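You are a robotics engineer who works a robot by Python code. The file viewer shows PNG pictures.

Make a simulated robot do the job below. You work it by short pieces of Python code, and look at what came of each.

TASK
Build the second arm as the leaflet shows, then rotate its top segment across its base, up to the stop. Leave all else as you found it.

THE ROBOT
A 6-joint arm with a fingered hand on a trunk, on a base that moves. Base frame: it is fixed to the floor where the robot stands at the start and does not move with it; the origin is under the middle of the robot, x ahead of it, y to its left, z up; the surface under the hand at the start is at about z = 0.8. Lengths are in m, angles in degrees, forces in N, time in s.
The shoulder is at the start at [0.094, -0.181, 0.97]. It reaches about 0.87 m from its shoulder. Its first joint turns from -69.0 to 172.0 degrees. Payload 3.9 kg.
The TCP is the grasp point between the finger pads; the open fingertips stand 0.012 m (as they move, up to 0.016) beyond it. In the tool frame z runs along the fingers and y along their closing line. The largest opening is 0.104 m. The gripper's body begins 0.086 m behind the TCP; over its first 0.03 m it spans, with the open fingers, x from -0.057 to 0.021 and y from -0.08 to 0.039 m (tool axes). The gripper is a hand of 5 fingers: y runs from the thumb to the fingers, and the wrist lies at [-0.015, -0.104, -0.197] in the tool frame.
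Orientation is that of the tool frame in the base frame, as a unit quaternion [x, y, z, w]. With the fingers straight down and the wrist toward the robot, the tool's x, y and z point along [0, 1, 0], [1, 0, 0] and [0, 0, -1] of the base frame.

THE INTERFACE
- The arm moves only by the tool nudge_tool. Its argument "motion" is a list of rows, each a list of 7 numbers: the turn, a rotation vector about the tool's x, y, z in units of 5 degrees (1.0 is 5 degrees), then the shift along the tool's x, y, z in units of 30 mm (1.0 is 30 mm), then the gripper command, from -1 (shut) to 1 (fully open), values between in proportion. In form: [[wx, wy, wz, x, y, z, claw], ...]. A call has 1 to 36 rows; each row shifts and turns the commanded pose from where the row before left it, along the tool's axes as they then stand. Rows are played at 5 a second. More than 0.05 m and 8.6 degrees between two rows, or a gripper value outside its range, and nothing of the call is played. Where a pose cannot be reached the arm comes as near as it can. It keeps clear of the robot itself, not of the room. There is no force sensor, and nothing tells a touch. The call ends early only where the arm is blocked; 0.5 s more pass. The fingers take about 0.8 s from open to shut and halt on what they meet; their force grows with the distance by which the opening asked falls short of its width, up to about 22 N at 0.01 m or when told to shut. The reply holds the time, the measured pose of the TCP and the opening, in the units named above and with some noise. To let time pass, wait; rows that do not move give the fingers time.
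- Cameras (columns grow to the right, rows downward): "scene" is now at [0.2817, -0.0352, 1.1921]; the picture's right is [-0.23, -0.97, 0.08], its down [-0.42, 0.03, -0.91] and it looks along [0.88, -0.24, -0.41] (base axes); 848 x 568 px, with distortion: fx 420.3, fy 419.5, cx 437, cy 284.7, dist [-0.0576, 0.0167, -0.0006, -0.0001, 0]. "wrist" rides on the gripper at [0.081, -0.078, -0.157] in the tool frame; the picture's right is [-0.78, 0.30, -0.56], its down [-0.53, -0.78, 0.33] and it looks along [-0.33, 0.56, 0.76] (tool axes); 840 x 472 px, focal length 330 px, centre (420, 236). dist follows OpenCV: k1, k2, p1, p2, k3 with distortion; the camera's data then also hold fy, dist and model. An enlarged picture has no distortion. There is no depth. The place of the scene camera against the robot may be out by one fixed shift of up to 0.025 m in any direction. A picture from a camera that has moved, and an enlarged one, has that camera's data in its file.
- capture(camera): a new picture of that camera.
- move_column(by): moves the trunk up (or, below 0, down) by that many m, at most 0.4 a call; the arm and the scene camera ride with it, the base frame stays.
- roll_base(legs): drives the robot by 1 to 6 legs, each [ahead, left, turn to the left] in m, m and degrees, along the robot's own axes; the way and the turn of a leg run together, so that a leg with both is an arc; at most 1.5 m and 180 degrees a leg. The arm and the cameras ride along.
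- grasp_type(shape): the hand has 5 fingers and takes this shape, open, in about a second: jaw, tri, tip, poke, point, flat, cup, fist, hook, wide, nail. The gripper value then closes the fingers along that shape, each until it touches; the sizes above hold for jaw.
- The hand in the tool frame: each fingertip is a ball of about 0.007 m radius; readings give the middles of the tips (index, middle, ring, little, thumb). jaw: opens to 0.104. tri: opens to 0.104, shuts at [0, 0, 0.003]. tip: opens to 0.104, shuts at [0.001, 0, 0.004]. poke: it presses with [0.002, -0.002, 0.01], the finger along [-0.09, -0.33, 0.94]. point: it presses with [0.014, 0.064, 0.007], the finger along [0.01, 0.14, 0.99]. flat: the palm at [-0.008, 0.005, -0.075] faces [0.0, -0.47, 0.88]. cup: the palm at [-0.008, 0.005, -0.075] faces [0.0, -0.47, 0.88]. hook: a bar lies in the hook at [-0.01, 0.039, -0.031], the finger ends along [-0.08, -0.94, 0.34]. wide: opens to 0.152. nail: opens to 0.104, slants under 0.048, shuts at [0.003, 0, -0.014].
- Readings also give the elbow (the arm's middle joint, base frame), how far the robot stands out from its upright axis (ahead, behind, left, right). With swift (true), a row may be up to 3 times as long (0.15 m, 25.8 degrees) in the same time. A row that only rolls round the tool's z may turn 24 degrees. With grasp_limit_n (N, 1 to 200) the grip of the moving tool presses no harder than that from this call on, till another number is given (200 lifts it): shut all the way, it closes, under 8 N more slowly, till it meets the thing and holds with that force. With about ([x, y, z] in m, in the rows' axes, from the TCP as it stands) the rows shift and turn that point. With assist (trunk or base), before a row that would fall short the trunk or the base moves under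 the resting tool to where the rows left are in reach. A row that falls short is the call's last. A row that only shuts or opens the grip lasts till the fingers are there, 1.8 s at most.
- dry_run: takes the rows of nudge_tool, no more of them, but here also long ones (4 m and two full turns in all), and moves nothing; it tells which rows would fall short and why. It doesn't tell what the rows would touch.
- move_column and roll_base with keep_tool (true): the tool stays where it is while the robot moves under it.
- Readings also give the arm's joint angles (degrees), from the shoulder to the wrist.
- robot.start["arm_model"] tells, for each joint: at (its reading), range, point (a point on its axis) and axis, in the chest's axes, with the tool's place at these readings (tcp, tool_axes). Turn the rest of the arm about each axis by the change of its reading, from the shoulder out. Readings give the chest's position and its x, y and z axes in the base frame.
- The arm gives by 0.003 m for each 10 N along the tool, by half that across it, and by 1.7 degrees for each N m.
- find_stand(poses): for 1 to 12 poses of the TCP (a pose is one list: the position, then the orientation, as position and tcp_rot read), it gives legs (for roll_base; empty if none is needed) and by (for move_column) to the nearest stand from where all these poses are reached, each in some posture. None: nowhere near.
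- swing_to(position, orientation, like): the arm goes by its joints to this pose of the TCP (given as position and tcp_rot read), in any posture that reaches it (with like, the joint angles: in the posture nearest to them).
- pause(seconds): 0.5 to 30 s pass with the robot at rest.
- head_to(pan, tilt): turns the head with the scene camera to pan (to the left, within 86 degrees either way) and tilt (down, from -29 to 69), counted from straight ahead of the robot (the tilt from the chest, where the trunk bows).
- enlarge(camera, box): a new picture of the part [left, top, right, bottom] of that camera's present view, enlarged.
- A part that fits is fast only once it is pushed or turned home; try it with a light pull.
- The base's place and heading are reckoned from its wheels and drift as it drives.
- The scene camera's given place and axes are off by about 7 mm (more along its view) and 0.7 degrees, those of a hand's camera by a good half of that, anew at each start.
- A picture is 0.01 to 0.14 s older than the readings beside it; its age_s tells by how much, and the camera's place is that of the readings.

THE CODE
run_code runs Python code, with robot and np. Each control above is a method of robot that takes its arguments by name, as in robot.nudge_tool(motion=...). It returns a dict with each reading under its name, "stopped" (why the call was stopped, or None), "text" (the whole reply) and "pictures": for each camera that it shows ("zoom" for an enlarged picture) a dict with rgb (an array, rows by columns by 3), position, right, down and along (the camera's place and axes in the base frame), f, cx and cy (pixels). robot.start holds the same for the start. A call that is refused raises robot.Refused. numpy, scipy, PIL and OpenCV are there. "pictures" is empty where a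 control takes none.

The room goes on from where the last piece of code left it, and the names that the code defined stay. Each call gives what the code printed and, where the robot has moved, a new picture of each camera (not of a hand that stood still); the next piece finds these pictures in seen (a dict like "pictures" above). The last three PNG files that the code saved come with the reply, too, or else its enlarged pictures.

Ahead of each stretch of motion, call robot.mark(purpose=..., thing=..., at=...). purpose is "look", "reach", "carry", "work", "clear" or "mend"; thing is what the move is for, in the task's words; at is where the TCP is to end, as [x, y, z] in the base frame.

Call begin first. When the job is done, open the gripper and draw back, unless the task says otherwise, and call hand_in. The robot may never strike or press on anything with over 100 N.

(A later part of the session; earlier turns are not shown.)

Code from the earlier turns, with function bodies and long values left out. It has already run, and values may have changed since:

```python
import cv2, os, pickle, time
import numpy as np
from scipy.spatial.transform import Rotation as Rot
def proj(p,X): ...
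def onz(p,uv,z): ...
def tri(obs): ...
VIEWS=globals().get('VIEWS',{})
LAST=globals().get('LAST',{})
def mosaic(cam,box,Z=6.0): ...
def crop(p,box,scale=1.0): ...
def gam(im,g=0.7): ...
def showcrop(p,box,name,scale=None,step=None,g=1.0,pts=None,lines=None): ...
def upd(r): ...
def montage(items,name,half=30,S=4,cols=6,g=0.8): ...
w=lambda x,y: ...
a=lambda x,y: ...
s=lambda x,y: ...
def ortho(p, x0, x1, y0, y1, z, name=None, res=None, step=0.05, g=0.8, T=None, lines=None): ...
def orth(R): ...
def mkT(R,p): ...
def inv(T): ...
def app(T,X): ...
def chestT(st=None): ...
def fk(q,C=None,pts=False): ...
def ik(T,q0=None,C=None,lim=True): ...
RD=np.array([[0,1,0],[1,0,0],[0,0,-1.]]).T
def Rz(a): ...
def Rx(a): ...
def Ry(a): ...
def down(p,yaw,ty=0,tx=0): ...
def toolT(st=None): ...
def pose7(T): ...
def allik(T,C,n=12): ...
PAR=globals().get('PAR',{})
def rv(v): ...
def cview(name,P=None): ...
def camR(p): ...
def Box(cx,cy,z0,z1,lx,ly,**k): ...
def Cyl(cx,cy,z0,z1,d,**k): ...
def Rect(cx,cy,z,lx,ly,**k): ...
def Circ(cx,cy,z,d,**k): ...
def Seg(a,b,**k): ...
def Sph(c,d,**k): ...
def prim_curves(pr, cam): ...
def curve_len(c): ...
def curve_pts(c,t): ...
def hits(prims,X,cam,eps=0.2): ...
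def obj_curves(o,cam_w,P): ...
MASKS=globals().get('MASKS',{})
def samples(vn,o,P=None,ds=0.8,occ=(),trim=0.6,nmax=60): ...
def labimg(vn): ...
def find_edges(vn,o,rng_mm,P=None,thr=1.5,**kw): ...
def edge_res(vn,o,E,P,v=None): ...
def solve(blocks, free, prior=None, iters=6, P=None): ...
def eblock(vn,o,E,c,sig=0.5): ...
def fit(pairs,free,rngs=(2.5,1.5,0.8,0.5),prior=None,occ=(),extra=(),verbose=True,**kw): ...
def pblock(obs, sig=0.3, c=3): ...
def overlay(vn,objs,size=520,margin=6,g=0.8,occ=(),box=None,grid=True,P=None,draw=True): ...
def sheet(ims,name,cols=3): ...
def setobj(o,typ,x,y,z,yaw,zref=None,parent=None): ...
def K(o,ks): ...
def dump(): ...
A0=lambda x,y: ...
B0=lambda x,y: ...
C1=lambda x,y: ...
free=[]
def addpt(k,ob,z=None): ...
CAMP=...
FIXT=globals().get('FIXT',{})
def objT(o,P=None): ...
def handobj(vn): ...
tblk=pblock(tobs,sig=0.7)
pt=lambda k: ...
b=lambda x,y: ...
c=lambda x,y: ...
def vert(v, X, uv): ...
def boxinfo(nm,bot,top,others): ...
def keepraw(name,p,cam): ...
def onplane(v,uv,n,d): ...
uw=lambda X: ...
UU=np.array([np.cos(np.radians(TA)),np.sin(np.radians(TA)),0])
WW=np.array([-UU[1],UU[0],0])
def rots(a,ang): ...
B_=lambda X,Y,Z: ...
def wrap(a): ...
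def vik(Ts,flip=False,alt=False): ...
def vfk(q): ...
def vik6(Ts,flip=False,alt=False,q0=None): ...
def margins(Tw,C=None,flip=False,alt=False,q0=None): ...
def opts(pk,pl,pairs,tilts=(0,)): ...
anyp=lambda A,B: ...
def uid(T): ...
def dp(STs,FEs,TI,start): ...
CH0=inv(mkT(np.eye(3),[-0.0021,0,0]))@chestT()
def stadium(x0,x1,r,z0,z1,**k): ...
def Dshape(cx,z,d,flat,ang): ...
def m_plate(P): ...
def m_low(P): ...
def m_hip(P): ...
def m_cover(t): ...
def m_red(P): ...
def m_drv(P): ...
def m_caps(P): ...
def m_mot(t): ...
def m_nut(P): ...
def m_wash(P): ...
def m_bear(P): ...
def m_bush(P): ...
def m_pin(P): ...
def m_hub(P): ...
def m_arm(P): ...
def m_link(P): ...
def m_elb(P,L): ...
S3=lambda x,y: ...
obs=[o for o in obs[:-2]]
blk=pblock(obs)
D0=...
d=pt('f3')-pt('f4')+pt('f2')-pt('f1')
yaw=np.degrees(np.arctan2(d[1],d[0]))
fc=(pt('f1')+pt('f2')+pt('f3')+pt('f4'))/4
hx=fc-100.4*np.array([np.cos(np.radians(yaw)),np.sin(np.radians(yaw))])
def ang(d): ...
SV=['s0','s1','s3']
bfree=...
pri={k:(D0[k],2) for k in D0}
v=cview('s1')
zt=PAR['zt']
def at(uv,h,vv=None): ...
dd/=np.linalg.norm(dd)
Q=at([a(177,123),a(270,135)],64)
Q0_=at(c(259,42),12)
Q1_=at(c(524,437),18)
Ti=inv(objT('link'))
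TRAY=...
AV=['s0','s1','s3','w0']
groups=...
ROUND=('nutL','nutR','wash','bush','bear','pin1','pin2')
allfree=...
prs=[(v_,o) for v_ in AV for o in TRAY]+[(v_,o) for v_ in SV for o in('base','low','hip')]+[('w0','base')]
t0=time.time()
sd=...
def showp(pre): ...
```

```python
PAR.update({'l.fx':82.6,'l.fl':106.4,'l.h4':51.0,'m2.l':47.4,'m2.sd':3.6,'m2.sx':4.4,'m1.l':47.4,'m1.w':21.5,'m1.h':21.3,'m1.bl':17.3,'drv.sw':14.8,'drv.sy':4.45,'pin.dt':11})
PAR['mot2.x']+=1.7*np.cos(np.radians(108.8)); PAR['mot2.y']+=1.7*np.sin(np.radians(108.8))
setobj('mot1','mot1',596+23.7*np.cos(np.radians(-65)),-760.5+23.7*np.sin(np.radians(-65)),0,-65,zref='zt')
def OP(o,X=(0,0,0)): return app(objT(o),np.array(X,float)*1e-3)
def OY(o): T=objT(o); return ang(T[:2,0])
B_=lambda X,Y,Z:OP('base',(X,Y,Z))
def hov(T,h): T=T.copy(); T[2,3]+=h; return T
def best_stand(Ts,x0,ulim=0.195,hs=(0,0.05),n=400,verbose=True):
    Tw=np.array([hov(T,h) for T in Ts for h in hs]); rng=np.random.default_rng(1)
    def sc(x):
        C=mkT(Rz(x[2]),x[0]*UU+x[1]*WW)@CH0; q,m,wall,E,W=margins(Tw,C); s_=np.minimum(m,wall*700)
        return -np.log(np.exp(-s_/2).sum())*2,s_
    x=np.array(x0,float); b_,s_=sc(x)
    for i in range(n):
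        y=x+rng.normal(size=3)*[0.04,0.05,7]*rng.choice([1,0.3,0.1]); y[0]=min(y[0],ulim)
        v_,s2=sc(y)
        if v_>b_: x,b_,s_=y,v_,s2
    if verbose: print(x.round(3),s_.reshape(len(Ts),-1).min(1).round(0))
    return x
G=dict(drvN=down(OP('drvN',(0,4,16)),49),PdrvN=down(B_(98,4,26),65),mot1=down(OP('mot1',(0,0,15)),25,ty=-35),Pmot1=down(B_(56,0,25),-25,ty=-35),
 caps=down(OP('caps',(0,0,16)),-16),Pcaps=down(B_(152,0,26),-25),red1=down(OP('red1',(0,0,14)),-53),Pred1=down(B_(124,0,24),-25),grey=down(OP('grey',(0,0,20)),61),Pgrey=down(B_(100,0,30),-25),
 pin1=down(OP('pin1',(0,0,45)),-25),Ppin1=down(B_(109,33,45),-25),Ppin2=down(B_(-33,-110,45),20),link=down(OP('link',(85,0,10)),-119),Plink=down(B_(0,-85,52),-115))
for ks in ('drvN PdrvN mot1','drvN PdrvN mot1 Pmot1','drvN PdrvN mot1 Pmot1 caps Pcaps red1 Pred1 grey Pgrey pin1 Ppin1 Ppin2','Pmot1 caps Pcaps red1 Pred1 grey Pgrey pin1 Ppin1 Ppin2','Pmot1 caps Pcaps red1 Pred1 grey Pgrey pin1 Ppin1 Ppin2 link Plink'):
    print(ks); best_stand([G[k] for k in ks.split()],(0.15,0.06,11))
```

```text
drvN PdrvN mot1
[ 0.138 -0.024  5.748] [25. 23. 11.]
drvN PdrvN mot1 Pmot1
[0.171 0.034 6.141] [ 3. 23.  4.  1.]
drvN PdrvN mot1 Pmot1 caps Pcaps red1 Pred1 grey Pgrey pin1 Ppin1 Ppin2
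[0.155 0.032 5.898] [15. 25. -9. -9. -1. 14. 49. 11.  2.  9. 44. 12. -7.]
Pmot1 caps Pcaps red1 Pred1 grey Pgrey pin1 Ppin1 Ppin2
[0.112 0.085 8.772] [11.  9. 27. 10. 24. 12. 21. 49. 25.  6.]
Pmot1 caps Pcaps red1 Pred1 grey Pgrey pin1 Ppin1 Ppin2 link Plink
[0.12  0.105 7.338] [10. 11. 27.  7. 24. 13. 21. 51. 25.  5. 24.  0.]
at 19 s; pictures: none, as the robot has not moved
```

```python
lib12=r'''
STAND=globals().get('STAND',None); NST=globals().get('NST',0)
def standT(st='cur',P=None):
    P=PAR if P is None else P
    if st=='cur': st=STAND
    if not st: return np.eye(4)
    g=lambda k:P.get(st+'.'+k,0.0); Q=rv([g('rx'),g('ry'),g('rz')]); c0=np.array([0.6,-0.3,0.8])
    return mkT(Q,c0-Q@c0+np.array([g('tx'),g('ty'),g('tz')])*1e-3)
def drive(x,keep=False):
    global STAND,NST
    X=app(inv(standT()),x[0]*UU+x[1]*WW); hd=x[2]-PAR.get(str(STAND)+'.rz',0.0)
    x0,y0,h0=LAST['robot x, y, heading']; d=Rz(-h0)[:2,:2]@(X[:2]-[x0,y0]); th=np.radians(hd-h0)
    if abs(th)>1e-4: d=np.linalg.solve(np.array([[np.sin(th),np.cos(th)-1],[1-np.cos(th),np.sin(th)]])/th,d)
    leg=[float(d[0]),float(d[1]),float(hd-h0)]
    r=upd(robot.roll_base(legs=[leg],keep_tool=keep))
    old=STAND; NST+=1; STAND='S%d'%NST
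    for k in ('tx','ty','tz','rx','ry','rz'): PAR[STAND+'.'+k]=PAR.get(str(old)+'.'+k,0.0)
    print('leg',np.round(leg,3),'asked',X[:2].round(3),round(hd,1),'got',r['robot x, y, heading'],r['stopped'])
    return r
def keep(name,v):
    v['stand']=STAND; VIEWS[name]=v
    pickle.dump(v,open('v_%s.pkl'%name,'wb'))
    return v
def keepraw(name,p,cam):
    v=dict(p); v['cam']=cam; v['state']=dict(LAST); v['stand']=STAND; VIEWS[name]=v; return v
def brief(r=None):
    r=r or LAST; T=standT()@toolT(r)
    print('t',r['t'],'pos',(T[:3,3]*1e3).round(1),'yaw %.1f'%ang(T[:2,1]),'z-axis',T[:3,2].round(3),'w',r['width'],'q',r['joint angles'],'stopped',r['stopped'])
def ang(d): return np.degrees(np.arctan2(d[1],d[0]))
'''
open('lib12.py','w').write(lib12); exec(lib12)
r=drive((0.138,-0.024,5.7),keep=True)
r=upd(robot.head_to(pan=-32,tilt=46))
print(r['text'])
```

```text
leg [ 0.113 -0.086  5.7  ] asked [ 0.115 -0.08 ] 5.7 got [0.0481, -0.0377, 2.5] None
t: 25.3
position: [0.5142, -0.493, 0.9377]
tcp_rot: [0.708, 0.706, 0.0, 0.0]
width: 0.0979
shape: tip
fingertips: [[-0.0006, 0.0578, 0.0021], [-0.0086, -0.0042, -0.0468], [-0.0252, -0.0073, -0.0542], [-0.0365, -0.0091, -0.061], [0.0006, -0.0598, 0.0018]]
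joint angles: [-9.3, 68.7, 0.0, 108.5, 51.3, -52.5, 25.4]
elbow: [0.0947, -0.5276, 1.154]
trunk travel left (down, up): [-0.378, 0.079]
robot x, y, heading: [0.0481, -0.0377, 2.5]
stands out: [0.51, 0.321, 0.284, 0.567]
chest position: [0.026, -0.0431, 1.2746]
chest axes: [[0.9989, 0.0443, -0.0179], [-0.0442, 0.999, 0.0041], [0.018, -0.0033, 0.9998]]
head pan, tilt: [-32.1, 45.9]
at 26 s; pictures: scene, wrist
```

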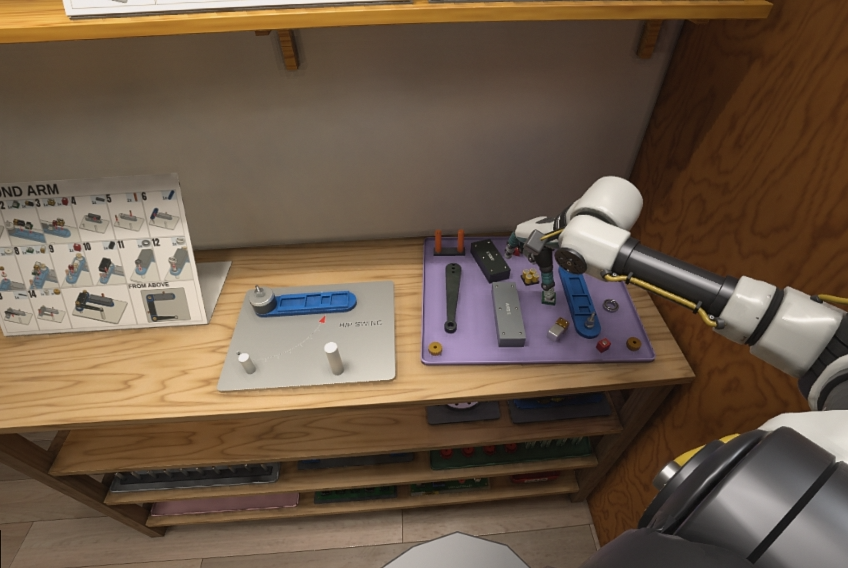

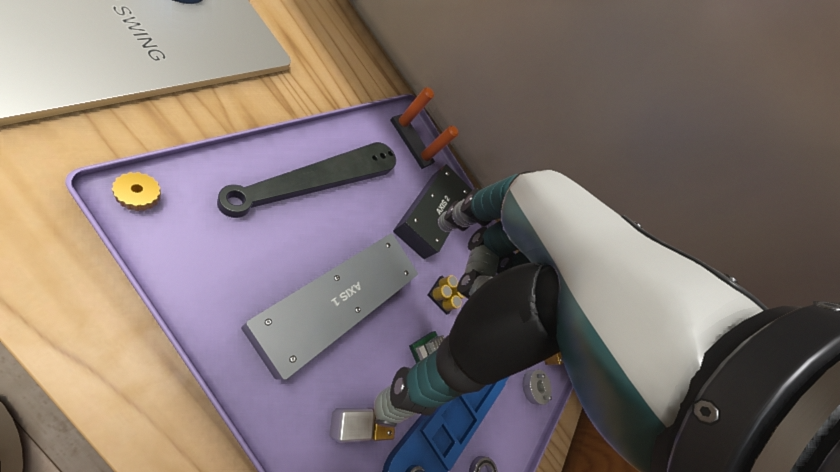

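```python
q,m,wall,E,W=margins([hov(G[k],h) for k in G for h in (0,0.05)]); print({k:m[2*i:2*i+2].round().tolist() for i,k in enumerate(G)})
keep('s4',mosaic('scene',[215,220,660,395]))
v=cview('s4'); 
prs=[('s4',o) for o in ('base','low','grey','arm','nutL','nutR','red2','mot2','pin1','pin2')]
fit(prs,K(STAND,'tx ty rz'),rngs=(5,3,1.5,0.8),occ=TRAY+['low','hip'])
fit(prs,K(STAND,'tx ty tz rx ry rz'),rngs=(1,0.6),occ=TRAY+['low','hip'])
sheet([overlay('s4',['base','low']+TRAY,size=1500,occ=TRAY+['low','hip'])],'m.png')
```

```text
{'drvN': [-29.0, -6.0], 'PdrvN': [-55.0, -41.0], 'mot1': [-98.0, -74.0], 'Pmot1': [-90.0, -79.0], 'caps': [48.0, 56.0], 'Pcaps': [15.0, 14.0], 'red1': [-54.0, -33.0], 'Pred1': [13.0, 12.0], 'grey': [30.0, 27.0], 'Pgrey': [-5.0, 11.0], 'pin1': [-41.0, -28.0], 'Ppin1': [-19.0, -9.0], 'Ppin2': [1.0, -0.0], 'link': [25.0, 21.0], 'Plink': [-146.0, -134.0]}
S1.tx=1.03(0.02) S1.ty=-0.22(0.01) S1.rz=-0.01(0.00)
  res: s4/base n635 m0.11 s4/low n1068 m0.08 s4/grey n571 m0.06 s4/arm n527 m0.11 s4/nutL n150 m0.08 s4/nutR n149 m0.17 s4/red2 n233 m0.07 s4/mot2 n195 m0.10 s4/pin1 n143 m0.08 s4/pin2 n146 m0.12
S1.tx=0.95(0.03) S1.ty=-0.19(0.02) S1.tz=0.12(0.04) S1.rx=-0.01(0.01) S1.ry=-0.03(0.01) S1.rz=-0.01(0.01)
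  res: s4/base n634 m0.11 s4/low n1068 m0.08 s4/grey n553 m0.05 s4/arm n527 m0.10 s4/nutL n146 m0.08 s4/nutR n148 m0.15 s4/red2 n232 m0.05 s4/mot2 n195 m0.07 s4/pin1 n152 m0.09 s4/pin2 n154 m0.13
at 32 s; pictures: m.png
```

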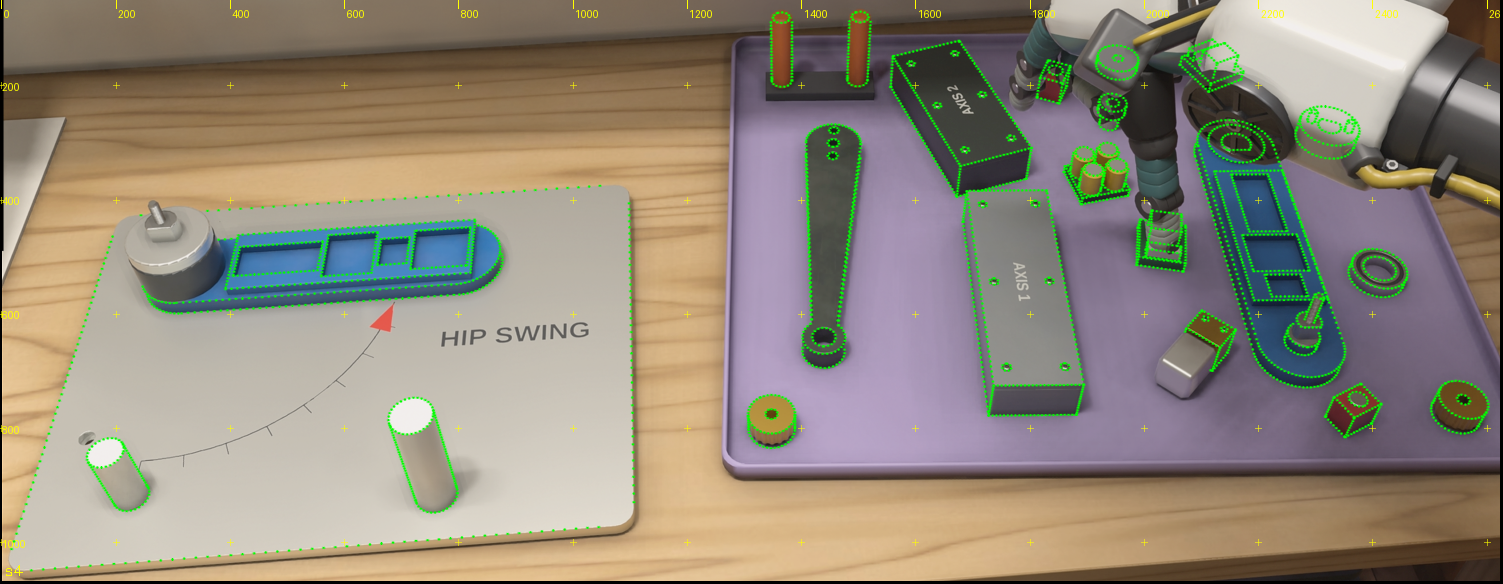

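```python
lib13=r'''
from scipy.spatial.transform import Slerp
CMD=globals().get('CMD',None); CLAW=globals().get('CLAW',1.0); LOG=globals().get('LOG',[])
def nowT(): return standT()@toolT()
def cmdT(): return standT()@CMD
def yawtilt(T):
    R=T[:3,:3]; y=ang(R[:2,1]); M=RD.T@Rz(-y)@R; e=Rot.from_matrix(M).as_euler('ZXY',degrees=True)
    return y,e
def dec(T):
    # R = Rz(yaw) RD Rx(tx) Ry(ty)
    R=T[:3,:3]; y=ang(R[:2,1]); e=Rot.from_matrix(RD.T@Rz(-y)@R).as_euler('ZXY',degrees=True)
    return np.array([*T[:3,3],y,e[1],e[2]])
def comp(v): return mkT(Rz(v[3])@RD@Rx(v[4])@Ry(v[5]),v[:3])
def path(wps,T0=None,c0=None,vmax=0.04,wmax=8.0,vend=0.006,vstart=0.008,acc=0.014,blend=0.025):
    # wps: list of (T or 6-vector, claw or None[, vmax]); corners are rounded, speed eased; returns [(T,claw)]
    V=[np.r_[dec(cmdT() if T0 is None else T0),CLAW if c0 is None else c0]]; vm=[]
    for wp in wps:
        T=wp[0]; v=np.array(T,float) if np.ndim(T)==1 else dec(T)
        if np.ndim(T)==2: v[3]=V[-1][3]+wrap(v[3]-V[-1][3])
        V.append(np.r_[v,V[-1][6] if wp[1] is None else wp[1]]); vm.append(wp[2] if len(wp)>2 else vmax)
    V=np.array(V); k=vmax/wmax
    met=lambda d:np.maximum(np.maximum(np.linalg.norm(d[...,:3],axis=-1),k*np.linalg.norm(d[...,3:6],axis=-1)),np.abs(d[...,6])*vmax/0.45*0.5)
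    L=np.maximum(met(np.diff(V,axis=0)),1e-6); pts=[V[0]]; sp=[vm[0]]
    for i in range(1,len(V)):
        if i<len(V)-1:
            b0=min(blend,L[i-1]*0.5); b1=min(blend,L[i]*0.5); A=V[i]+(V[i-1]-V[i])*b0/L[i-1]; B=V[i]+(V[i+1]-V[i])*b1/L[i]
            for t in np.linspace(0,1,40)[1:]: pts.append(pts[-1]*0+prev+(A-prev)*t if i>1 else V[0]+(A-V[0])*t); sp.append(vm[i-1])
            for t in np.linspace(0,1,30)[1:]: pts.append((1-t)**2*A+2*t*(1-t)*V[i]+t*t*B); sp.append(vm[i-1] if t<.5 else vm[i])
            prev=B
        else:
            s0=prev if i>1 else V[0]
            for t in np.linspace(0,1,60)[1:]: pts.append(s0+(V[i]-s0)*t); sp.append(vm[i-1])
    pts=np.array(pts); ds=np.maximum(met(np.diff(pts,axis=0)),1e-9); v=np.array(sp,float); v[0]=min(v[0],vstart); v[-1]=min(v[-1],vend)
    for i in range(1,len(v)): v[i]=min(v[i],np.sqrt(v[i-1]**2+2*acc*ds[i-1]))
    for i in range(len(v)-2,-1,-1): v[i]=min(v[i],np.sqrt(v[i+1]**2+2*acc*0.6*ds[i]))
    tt=np.r_[0,np.cumsum(2*ds/(v[1:]+v[:-1]))]; n=max(1,int(np.ceil(tt[-1]-0.05)))
    Q=np.stack([np.interp(np.linspace(0,tt[-1],n+1)[1:],tt,pts[:,j]) for j in range(7)],1)
    return [(comp(q),float(np.clip(q[6],-1,1))) for q in Q]
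def rows_of(seq):
    T=cmdT(); rows=[]
    for Tn,c in seq:
        D=inv(T)@Tn; rows.append([*map(float,np.degrees(Rot.from_matrix(D[:3,:3]).as_rotvec())/5),*map(float,D[:3,3]/0.03),float(c)]); T=Tn
    return rows
def check(seq,dry=True,show=False):
    C=standT()@chestT(); q=np.array([LAST['joint angles']],float); M=[]; Wl=[]; Qs=[]
    for T,c in seq:
        q,m,wall,E,W=margins([T],C,q0=q); M.append(m[0]); Wl.append(wall[0]); Qs.append(q[0])
    Qs=np.array(Qs); dq=np.abs(np.diff(np.vstack([LAST['joint angles'],Qs]),axis=0)).max()
    print('rows',len(seq),'min margin %.0f at %d'%(min(M),np.argmin(M)),'end %.0f'%M[-1],'wall %.3f'%min(Wl),'max dq %.0f'%dq,'end q',Qs[-1].round().astype(int))
    if show: print(np.c_[Qs,M].round().astype(int))
    if dry and len(seq)<=36: print('dry:',robot.dry_run(motion=rows_of(seq))['text'][:400])
    return min(M),min(Wl)
def run(seq,quiet=False,**kw):
    global CMD,CLAW
    for i in range(0,len(seq),36):
        part=seq[i:i+36]; r=upd(robot.nudge_tool(motion=rows_of(part),**kw))
        CMD=inv(standT())@part[-1][0]; CLAW=part[-1][1]; D=inv(CMD)@toolT(); LOG.append((CMD.copy(),dict(LAST),r['pictures'].get('wrist',{}).get('position'),r['text']))
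        err=CMD[:3,:3]@D[:3,3]*1e3
        if r['stopped'] or np.linalg.norm(err)>12: print('!!',r['text']); break
    if not quiet: brief(); print('   meas-cmd mm',(standT()[:3,:3]@err).round(2),'deg(tool)',np.degrees(Rot.from_matrix(D[:3,:3]).as_rotvec()).round(2))
    return r
def claw(w): return float(np.clip(2*w/WMAX-1,-1,1))
WMAX=0.104
def handT(vn):
    return standT(VIEWS[vn].get('stand'))@toolT(VIEWS[vn]['state'])
def snap(name,cam,pts,pad=12,Z=6.0):
    # sharp picture of the region that holds these world points
    r=seen_last(cam); keepraw('_t',r,cam); uv=proj(cview('_t'),np.array(pts).reshape(-1,3)); W,H=(848,568) if cam=='scene' else (840,472)
    lo=np.maximum(uv.min(0)-pad,0); hi=np.minimum(uv.max(0)+pad,[W,H])
    return keep(name,mosaic(cam,[lo[0],lo[1],hi[0],hi[1]],Z))
def seen_last(cam): return robot.capture(camera=cam)['pictures'][cam]
def corners(o,pad=0):
    T,cam,prims,cs=obj_curves(o,np.array([0.2,-0.2,1.4]),PAR); X=np.vstack([curve_pts(c,np.linspace(0,1,9)) for c in cs])
    return app(T,X*1e-3)
'''
open('lib13.py','w').write(lib13); exec(lib13)
for k in ('tz','rx','ry'): PAR[STAND+'.'+k]=0.0
r=drive((0.138,-0.024,5.7)); brief()
CMD=toolT()
Tg=down(OP('drvN',(0,PAR['drv.sy'],0))+[0,0,0.05],OY('drvN')+180)
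seq=path([(Tg,claw(0.036))]); check(seq,show=True)
```

```text
leg [ 0.063 -0.047  3.205] asked [ 0.114 -0.08 ] 5.7 got [0.1119, -0.0778, 5.8] None
t 35.3 pos [ 604.5 -508.5  937.8] yaw 3.0 z-axis [ 0.001 -0.001 -1.   ] w 0.0979 q [-9.3, 68.7, 0.0, 108.5, 51.3, -52.5, 25.5] stopped None
rows 9 min margin 8 at 2 end 30 wall 0.036 max dq 20 end q [ -2  67   0  75 103 -64 -68]
[[-10  69   0 106  55 -50  20  19]
 [-15  74   0 105  62 -43  13  13]
 [-19  78   0 101  76 -36  -1   8]
 [-18  78   0  96  89 -37 -21  13]
 [-14  75   0  91  98 -44 -39  20]
 [-10  72   0  85 102 -51 -52  25]
 [ -6  70   0  80 103 -57 -60  28]
 [ -4  68   0  77 103 -61 -66  30]
 [ -2  67   0  75 103 -64 -68  30]]
dry: every row is in reach
fingertips at the last pose, as now bent (base frame): [[0.57, -0.545, 0.854], [0.537, -0.598, 0.903], [0.547, -0.611, 0.911], [0.555, -0.62, 0.917], [0.493, -0.635, 0.854]]
at 36 s; pictures: scene, wrist
```

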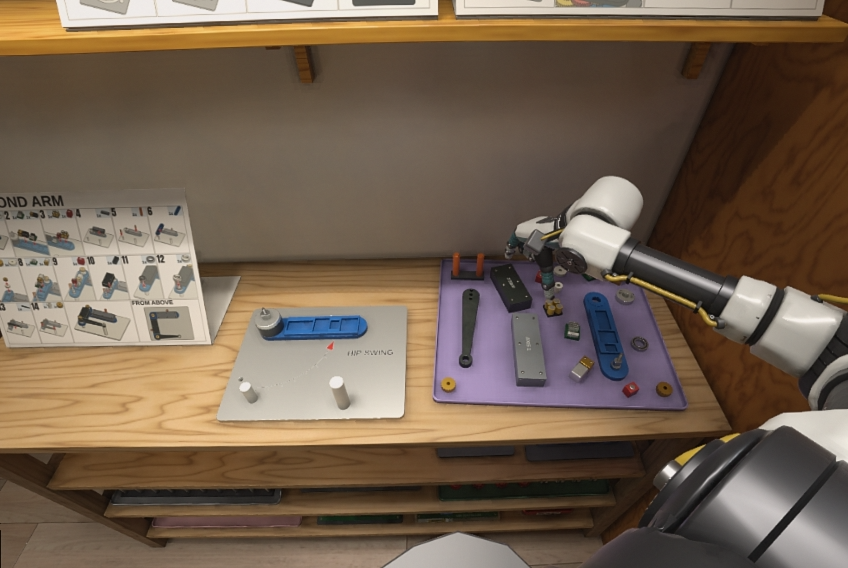

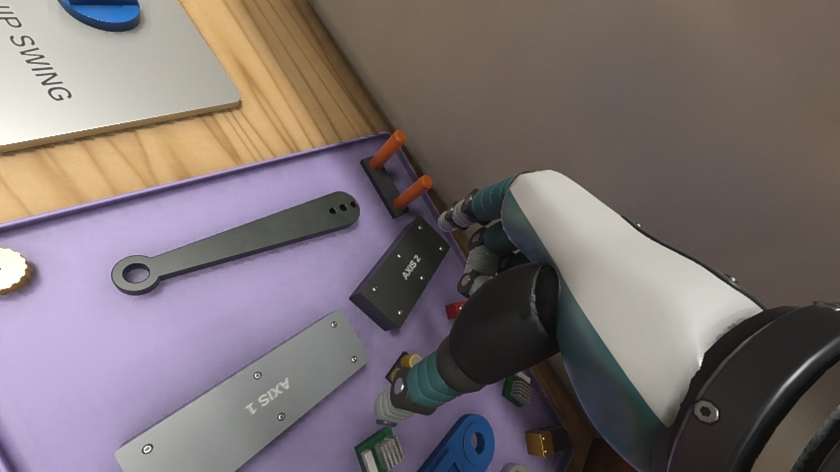

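```python
def reloc(name,objs,box=None,rngs=(6,3,1.5,0.8,0.5),show=False):
    if box is None: snap(name,'scene',np.vstack([corners(o) for o in objs]),pad=8)
    else: keep(name,mosaic('scene',box))
    fit([(name,o) for o in objs],K(STAND,'tx ty rz'),rngs=rngs,occ=[o for o in TRAY+['low','hip']])
    if show: sheet([overlay(name,objs,size=1300,occ=TRAY+['low','hip'])],'reloc.png')
reloc('s5',['base','low','grey','arm','nutL','nutR','red2','mot2','link','drvN','bear'])
keep('w1',mosaic('wrist',[50,0,600,472]))
sheet([overlay('w1',['mot1'],size=500,margin=15),overlay('w1',['drvN'],size=500),overlay('w1',['low'],size=500),overlay('w1',['arm'],size=800),overlay('w1',['black'],size=600)],'m.png')
```

```text
S2.tx=1.73(0.02) S2.ty=-0.17(0.01) S2.rz=0.03(0.00)
  res: s5/base n638 m0.12 s5/low n1067 m0.06 s5/grey n566 m0.11 s5/arm n528 m0.12 s5/nutL n145 m0.10 s5/nutR n146 m0.16 s5/red2 n232 m0.07 s5/mot2 n197 m0.11 s5/link n1272 m0.06 s5/drvN n470 m0.09 s5/bear n170 m0.11
at 63 s; pictures: m.png
```

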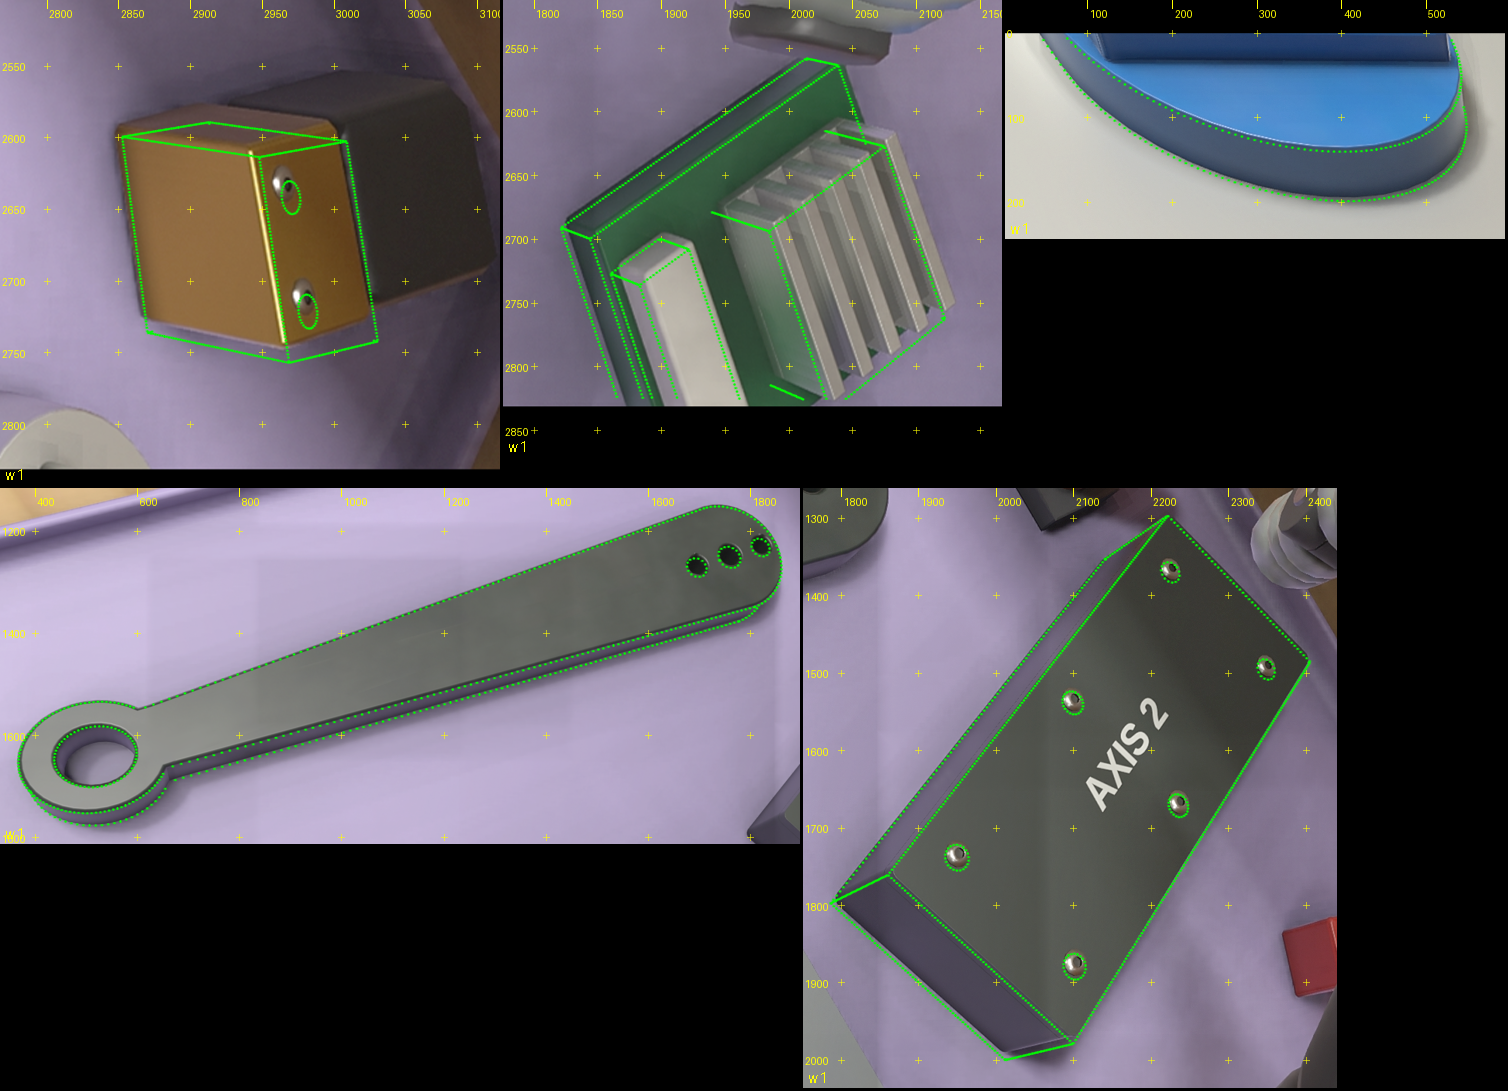

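```python
for cam,vn in (('wrist','w1'),('scene','s5')):
    p=seen_last(cam); print(cam,p['position'],VIEWS[vn]['position'],seen[cam]['position'],p['along'],VIEWS[vn]['along'])
MASKS['w1']=[[(6*x-300,6*y) for x,y in [(435,222),(445,200),(520,168),(840,168),(840,472),(640,472),(560,360),(490,385),(430,415),(385,428),(372,405),(395,368),(440,338),(458,310),(455,275),(465,235)]]]
print(VIEWS['w1']['cx'],VIEWS['w1']['cy'])
def viewfree(vn): 
    for k in ('tx','ty','tz','rx','ry','rz'): PAR.setdefault(vn+'.'+k,0.0)
    return {**{vn+'.'+k:(0,0.15) for k in ('tx','ty','tz')},**{vn+'.'+k:(0,0.05) for k in ('rx','ry','rz')}}
VP={}
for vn in ('s0','s1','s3','s4','s5','w0','w1'): VP.update(viewfree(vn))
fit([('w1','mot1')],K('mot1','x y yaw'),rngs=(3,2,1,0.5))
prs=[(v_,o) for v_ in AV+['w1'] for o in TRAY]+[(v_,o) for v_ in SV+['s4','s5'] for o in('base','low','hip')]+[('w0','base'),('w1','base'),('w1','low')]+[('s4',o) for o in ('grey','arm','nutL','nutR','red2','mot2','pin1','pin2','black','caps','bear')]+[('s5',o) for o in ('grey','arm','nutL','nutR','red2','mot2','link','drvN','bear','black')]
allfree=[k for k in allfree if k not in('pin.dt','m2.sd','m2.sx')]
t0=time.time()
sd=fit(prs,allfree+bfree+['zt','scr.h','scr.d']+list(CAMP)+list(VP)+K('S1','tx ty rz')+K('S2','tx ty rz'),prior={**pri,**CAMP,**VP},occ=TRAY+['low','hip'],rngs=(1.5,0.8,0.4),extra=[tblk],verbose=False); print(time.time()-t0)
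print({k:(round(float(PAR[k]),2),round(float(sd[k]),2)) for k in list(CAMP)+['zt','base.z']+K('S2','tx ty rz')})
print({k:round(float(PAR[k]),2) for k in VP})
fit([('w1','mot1')],K('mot1','x y yaw'),rngs=(1,0.5)); dump()
```

```text
wrist [ 0.5195 -0.4323  1.0951] [ 0.5195 -0.4323  1.0951] [ 0.5194 -0.4322  1.0951] [ 0.5741 -0.3061 -0.7594] [ 0.5741 -0.3061 -0.7594]
scene [ 0.2067 -0.1296  1.4611] [ 0.2067 -0.1296  1.4611] [ 0.2066 -0.1296  1.4611] [ 0.6098 -0.307  -0.7307] [ 0.6098 -0.307  -0.7307]
2219.8737097753487 1415.829690346084
mot1.x=608.09(0.11) mot1.y=-779.54(0.10) mot1.yaw=-61.64(0.38)
  res: w1/mot1 n243 m0.08
86.11881113052368
{'w.tx': (-3.98, 0.38), 'w.ty': (-1.36, 0.33), 'w.tz': (0.96, 0.7), 'w.rx': (-0.08, 0.06), 'w.ry': (-0.14, 0.05), 'w.rz': (0.61, 0.07), 's.tx': (0.07, 0.62), 's.ty': (-3.19, 0.57), 's.tz': (-9.88, 0.48), 's.rx': (0.99, 0.03), 's.ry': (-0.54, 0.06), 's.rz': (0.51, 0.05), 'sh.tx': (-8.48, 0.94), 'sh.ty': (-1.58, 0.93), 'sh.tz': (-7.46, 0.83), 'zt': (804.01, 0.44), 'base.z': (809.85, 0.45), 'S2.tx': (1.51, 0.21), 'S2.ty': (-0.31, 0.25), 'S2.rz': (0.02, 0.03)}
{'s0.tx': -0.1, 's0.ty': 0.05, 's0.tz': 0.15, 's0.rx': -0.0, 's0.ry': 0.02, 's0.rz': -0.01, 's1.tx': -0.06, 's1.ty': -0.01, 's1.tz': 0.17, 's1.rx': 0.01, 's1.ry': 0.0, 's1.rz': 0.01, 's3.tx': 0.14, 's3.ty': 0.04, 's3.tz': -0.21, 's3.rx': -0.0, 's3.ry': -0.0, 's3.rz': 0.0, 's4.tx': 0.0, 's4.ty': -0.0, 's4.tz': -0.04, 's4.rx': 0.0, 's4.ry': -0.0, 's4.rz': 0.0, 's5.tx': 0.02, 's5.ty': -0.08, 's5.tz': -0.07, 's5.rx': -0.0, 's5.ry': -0.02, 's5.rz': -0.0, 'w0.tx': 0.02, 'w0.ty': -0.07, 'w0.tz': -0.05, 'w0.rx': 0.05, 'w0.ry': 0.01, 'w0.rz': -0.02, 'w1.tx': -0.02, 'w1.ty': 0.08, 'w1.tz': 0.05, 'w1.rx': -0.06, 'w1.ry': -0.01, 'w1.rz': 0.03}
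mot1.x=607.56(0.13) mot1.y=-779.60(0.11) mot1.yaw=-60.64(0.46)
  res: w1/mot1 n229 m0.10
at 65 s; pictures: none, as the robot has not moved
```

```python
robot.mark(purpose='reach',thing='driver board',at=[0.532,-0.59,0.823])
Tg=down(OP('drvN',(0,PAR['drv.sy'],42)),OY('drvN')+180)
seq=path([(hov(Tg,0.025),claw(0.04)),(Tg,claw(0.032))]); check(seq,dry=False)
r=run(seq); print(r['fingertips'])
```

```text
rows 9 min margin -2 at 2 end 31 wall 0.035 max dq 23 end q [ -2  65   0  74 102 -64 -69]
!! t: 67.1
position: [0.5907, -0.5243, 0.9254]
tcp_rot: [0.629, 0.778, 0.001, 0.0]
width: 0.0812
shape: tip
fingertips: [[0.0007, 0.0421, 0.0054], [-0.009, -0.0041, -0.0485], [-0.0253, -0.0068, -0.0564], [-0.0362, -0.0076, -0.0632], [0.0002, -0.0434, 0.0043]]
joint angles: [-23.5, 84.3, 0.0, 105.9, 65.1, -32.2, 18.9]
elbow: [0.1961, -0.5813, 1.2363]
out of reach, approached as far as the arm can: row 3 (row 3: the arm can't take that pose from this posture; short by 0.021 m and 7.0 degrees)
joints allow a turn about the tool's z of: [110.0, 0.0]
trunk travel left (down, up): [-0.378, 0.079]
robot x, y, heading: [0.1118, -0.0776, 5.8]
stands out: [0.482, 0.303, 0.296, 0.579]
chest position: [0.0905, -0.0866, 1.2762]
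chest axes: [[0.9949, 0.0996, -0.0178], [-0.0996, 0.995, 0.0042], [0.0181, -0.0024, 0.9998]]
head pan, tilt: [-32.1, 46.0]
t 67.1 pos [ 592.3 -524.6  925.4] yaw 12.1 z-axis [ 0.001  0.002 -1.   ] w 0.0812 q [-23.5, 84.3, 0.0, 105.9, 65.1, -32.2, 18.9] stopped None
   meas-cmd mm [58.72 64.85 79.39] deg(tool) [-0.11  0.04 37.19]
[[0.0007, 0.0421, 0.0054], [-0.009, -0.0041, -0.0485], [-0.0253, -0.0068, -0.0564], [-0.0362, -0.0076, -0.0632], [0.0002, -0.0434, 0.0043]]
at 67 s; pictures: scene, wrist
```

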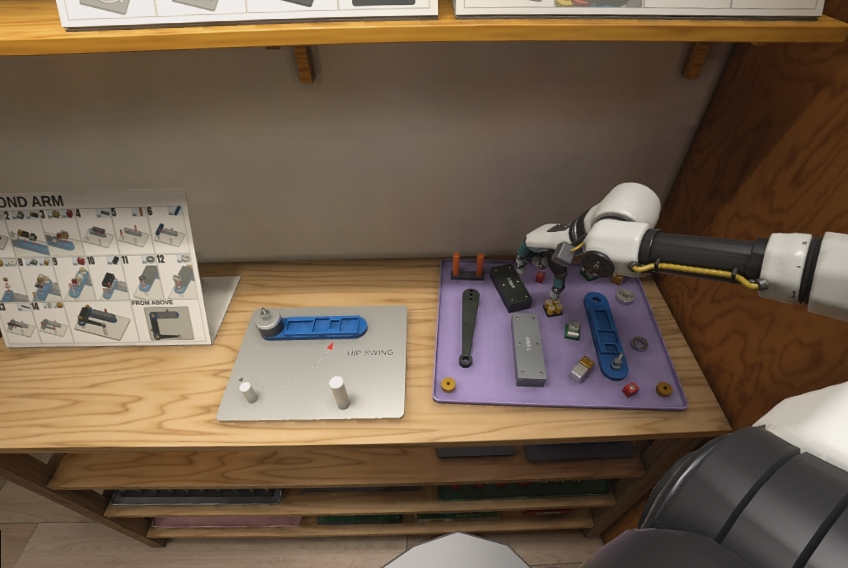

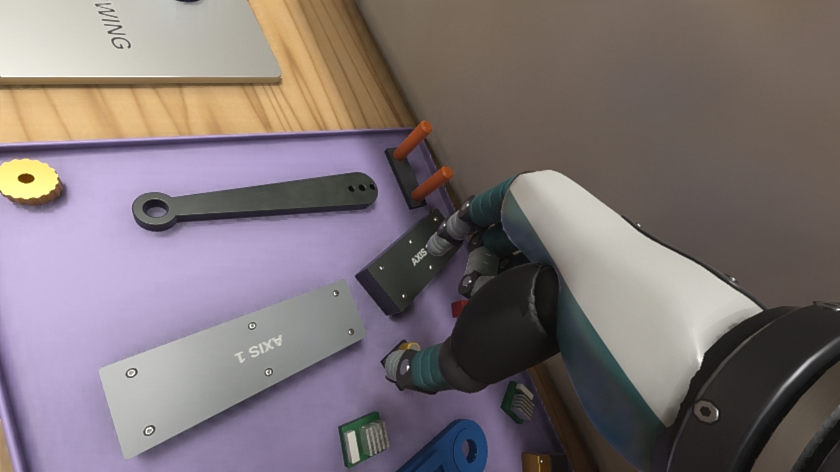

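```python
lib14=r'''
def go(seq,minm=2.0,minw=0.008,quiet=False,**kw):
    m,w_=check(seq,dry=False)
    assert m>=minm and w_>=minw, 'path refused by my own check'
    if len(seq)<=36:
        t=robot.dry_run(motion=rows_of(seq))['text']
        assert t.startswith('every row is in reach'), t
    global CMD,CLAW
    for i in range(0,len(seq),36):
        part=seq[i:i+36]; r=upd(robot.nudge_tool(motion=rows_of(part),**kw))
        CMD=inv(standT())@part[-1][0]; CLAW=part[-1][1]; D=inv(CMD)@toolT(); LOG.append((CMD.copy(),dict(LAST),r['text']))
        err=standT()[:3,:3]@CMD[:3,:3]@D[:3,3]*1e3
        if r['stopped'] or 'out of reach' in r['text'] or np.linalg.norm(err)>15:
            print('!!',r['text']); CMD=toolT(); raise RuntimeError('call ended short')
    if not quiet: brief(); print('   meas-cmd mm',err.round(2),'deg(tool)',np.degrees(Rot.from_matrix(D[:3,:3]).as_rotvec()).round(2))
    return r
'''
open('lib14.py','w').write(lib14); exec(lib14)
CMD=toolT(); CLAW=0.6
T1=down((0.578,-0.548,0.882),26)
seq=path([(T1,claw(0.055)),(Tg,claw(0.032))],blend=0.04); check(seq,show=True)
```

```text
rows 8 min margin 15 at 0 end 32 wall 0.039 max dq 17 end q [ -2  65   0  74 101 -64 -69]
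[[-14  74   0 103  68 -42   5  15]
 [-12  72   0  99  75 -43  -8  22]
 [-10  70   0  93  84 -45 -25  28]
 [ -8  69   0  88  93 -49 -41  30]
 [ -6  68   0  83  98 -54 -52  31]
 [ -4  67   0  79 100 -59 -61  31]
 [ -3  66   0  76 101 -62 -66  32]
 [ -2  65   0  74 101 -64 -69  32]]
dry: every row is in reach
fingertips at the last pose, as now bent (base frame): [[0.558, -0.556, 0.841], [0.535, -0.596, 0.894], [0.546, -0.609, 0.902], [0.553, -0.617, 0.908], [0.503, -0.62, 0.842]]
at 67 s; pictures: scene, wrist
```

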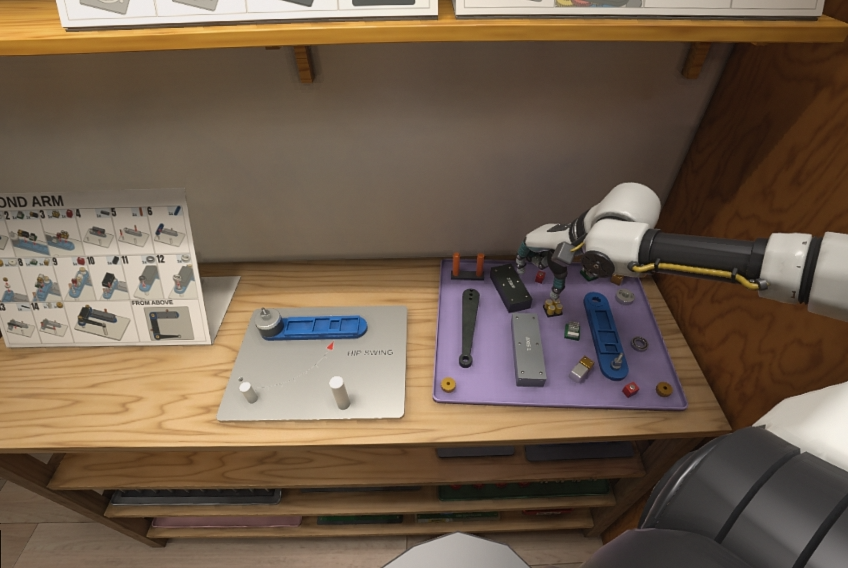

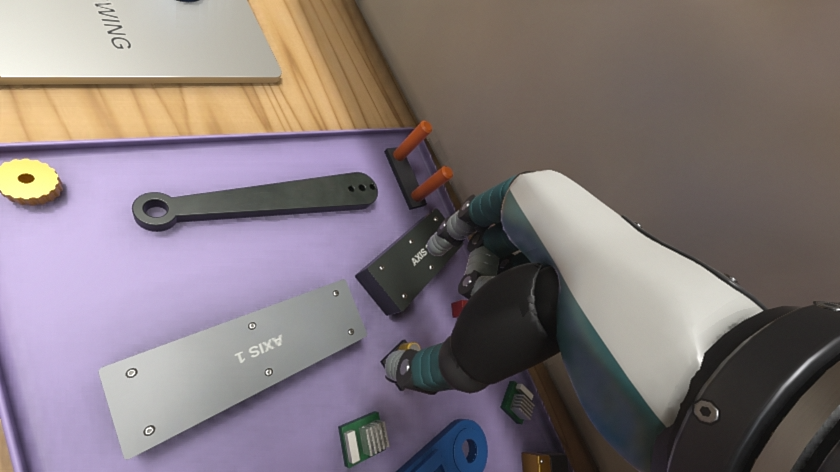

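```python
r=go(seq); print(r['fingertips'])
snap('w2','wrist',np.vstack([corners('drvN'),app(nowT(),np.array(r['fingertips'])[[0,4]])]),pad=30)
o=handobj('w2'); FIXT[o]=handT('w2')
sheet([overlay('w2',['drvN',o],size=900)],'m.png')
```

```text
rows 8 min margin 15 at 0 end 32 wall 0.039 max dq 17 end q [ -2  65   0  74 101 -64 -69]
t 69.9 pos [ 531.2 -585.4  846.7] yaw 49.3 z-axis [-0.001 -0.002 -1.   ] w 0.0314 q [-5.0, 67.8, 0.0, 77.1, 103.8, -61.1, -67.7] stopped None
   meas-cmd mm [-2.36  4.03  0.69] deg(tool) [ 0.11 -0.04 -0.01]
[[-0.0001, 0.0223, 0.0041], [-0.0091, -0.0042, -0.0471], [-0.0249, -0.007, -0.0548], [-0.0366, -0.0077, -0.0625], [0.0003, -0.0243, 0.0036]]
at 70 s; pictures: scene, wrist, m.png
```

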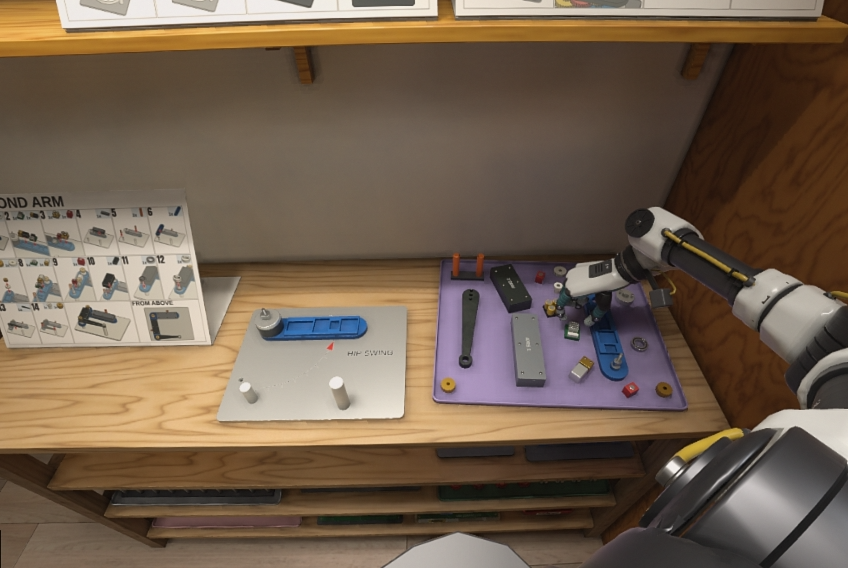

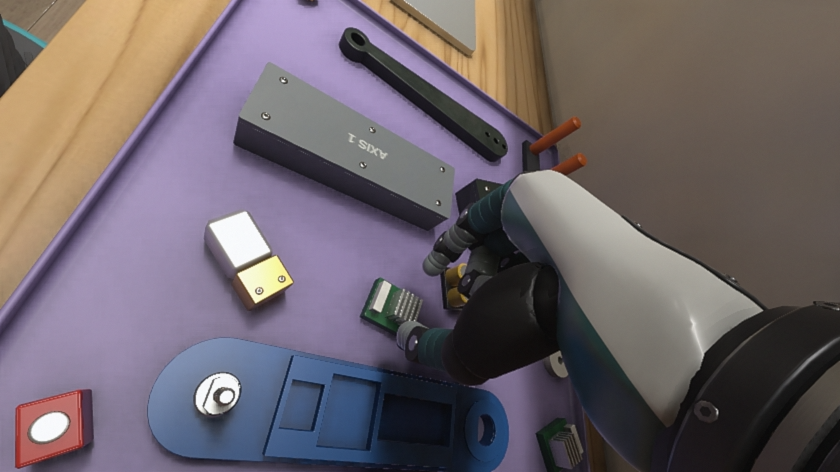

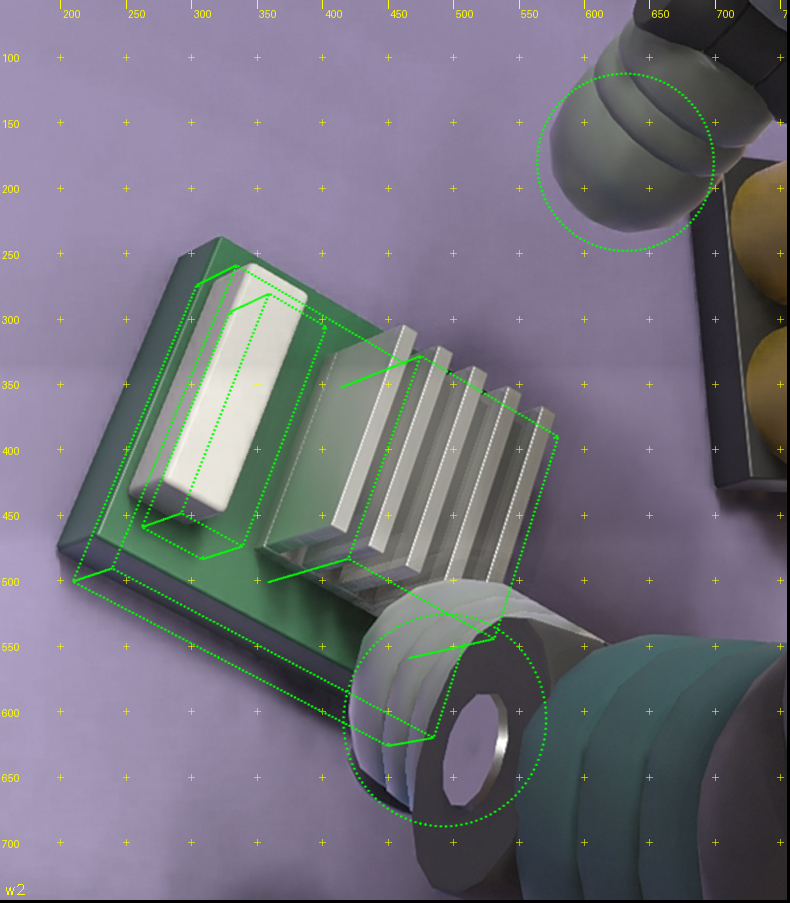

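```python
st0=LOG[-2][1]; Tst=toolT(st0); T=standT()@Tst; rows=[]
for Tn,c_ in seq:
    D=inv(T)@Tn; rows.append(D); T=Tn
for mode in ('shift first','turn first','half'):
    T=Tst.copy()
    for D in rows:
        R=D[:3,:3]; Rm={'shift first':np.eye(3),'turn first':R,'half':Rot.from_rotvec(Rot.from_matrix(R).as_rotvec()/2).as_matrix()}[mode]
        T=T@mkT(R,Rm@D[:3,3])
    print(mode,(toolT()[:3,3]-T[:3,3])*1e3)
keep('w2',mosaic('wrist',[0,0,600,472]))
for vn in ('w0','w1','w2'):
    v=VIEWS[vn]; M=inv(toolT(v['state']))@mkT(camR(v),v['position']); print(M[:3,3]*1e3,Rot.from_matrix(M[:3,:3]).as_rotvec(degrees=True))
def rawmask(vn,poly):
    v=VIEWS[vn]; s_=v['f']/329.5
    MASKS[vn]=[[((x-420)*s_+v['cx'],(y-236)*s_+v['cy']) for x,y in poly]]
rawmask('w2',[(420,268),(445,228),(480,190),(520,168),(840,168),(840,472),(640,472),(560,355),(480,388),(445,370),(405,362),(394,340),(402,318),(430,325),(452,325),(460,305),(458,270),(432,279)])
WO=['grey','arm','mot2','link','red2','drvN','drvF','pin1']
VP.update(viewfree('w2'))
fit([('w2',o) for o in WO],K('w2','tx ty tz rx ry rz'),rngs=(5,3,1.5,0.8,0.5),occ=TRAY)
```

```text
shift first [-2.3612  4.0348  0.6948]
turn first [-8.731   9.2608  0.672 ]
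half [-5.4789  6.7303  0.6834]
[  81.2769  -79.6231 -157.7027] [-38.4825  38.4251 143.758 ]
[  80.0687  -79.7905 -157.5264] [-38.6836  38.4871 143.5314]
[  81.0799  -78.7289 -157.6091] [-38.6436  38.603  143.6657]
w2.tx=1.07(0.06) w2.ty=-2.27(0.05) w2.tz=0.05(0.06) w2.rx=-0.16(0.01) w2.ry=-0.03(0.02) w2.rz=0.06(0.01)
  res: w2/grey n464 m0.05 w2/arm n479 m0.16 w2/mot2 n246 m0.13 w2/link n1197 m0.10 w2/red2 n203 m0.13 w2/drvN n380 m0.09 w2/drvF n350 m0.06 w2/pin1 n160 m0.12
at 70 s; pictures: 230_zoom.png, 231_zoom.png, 232_zoom.png
```

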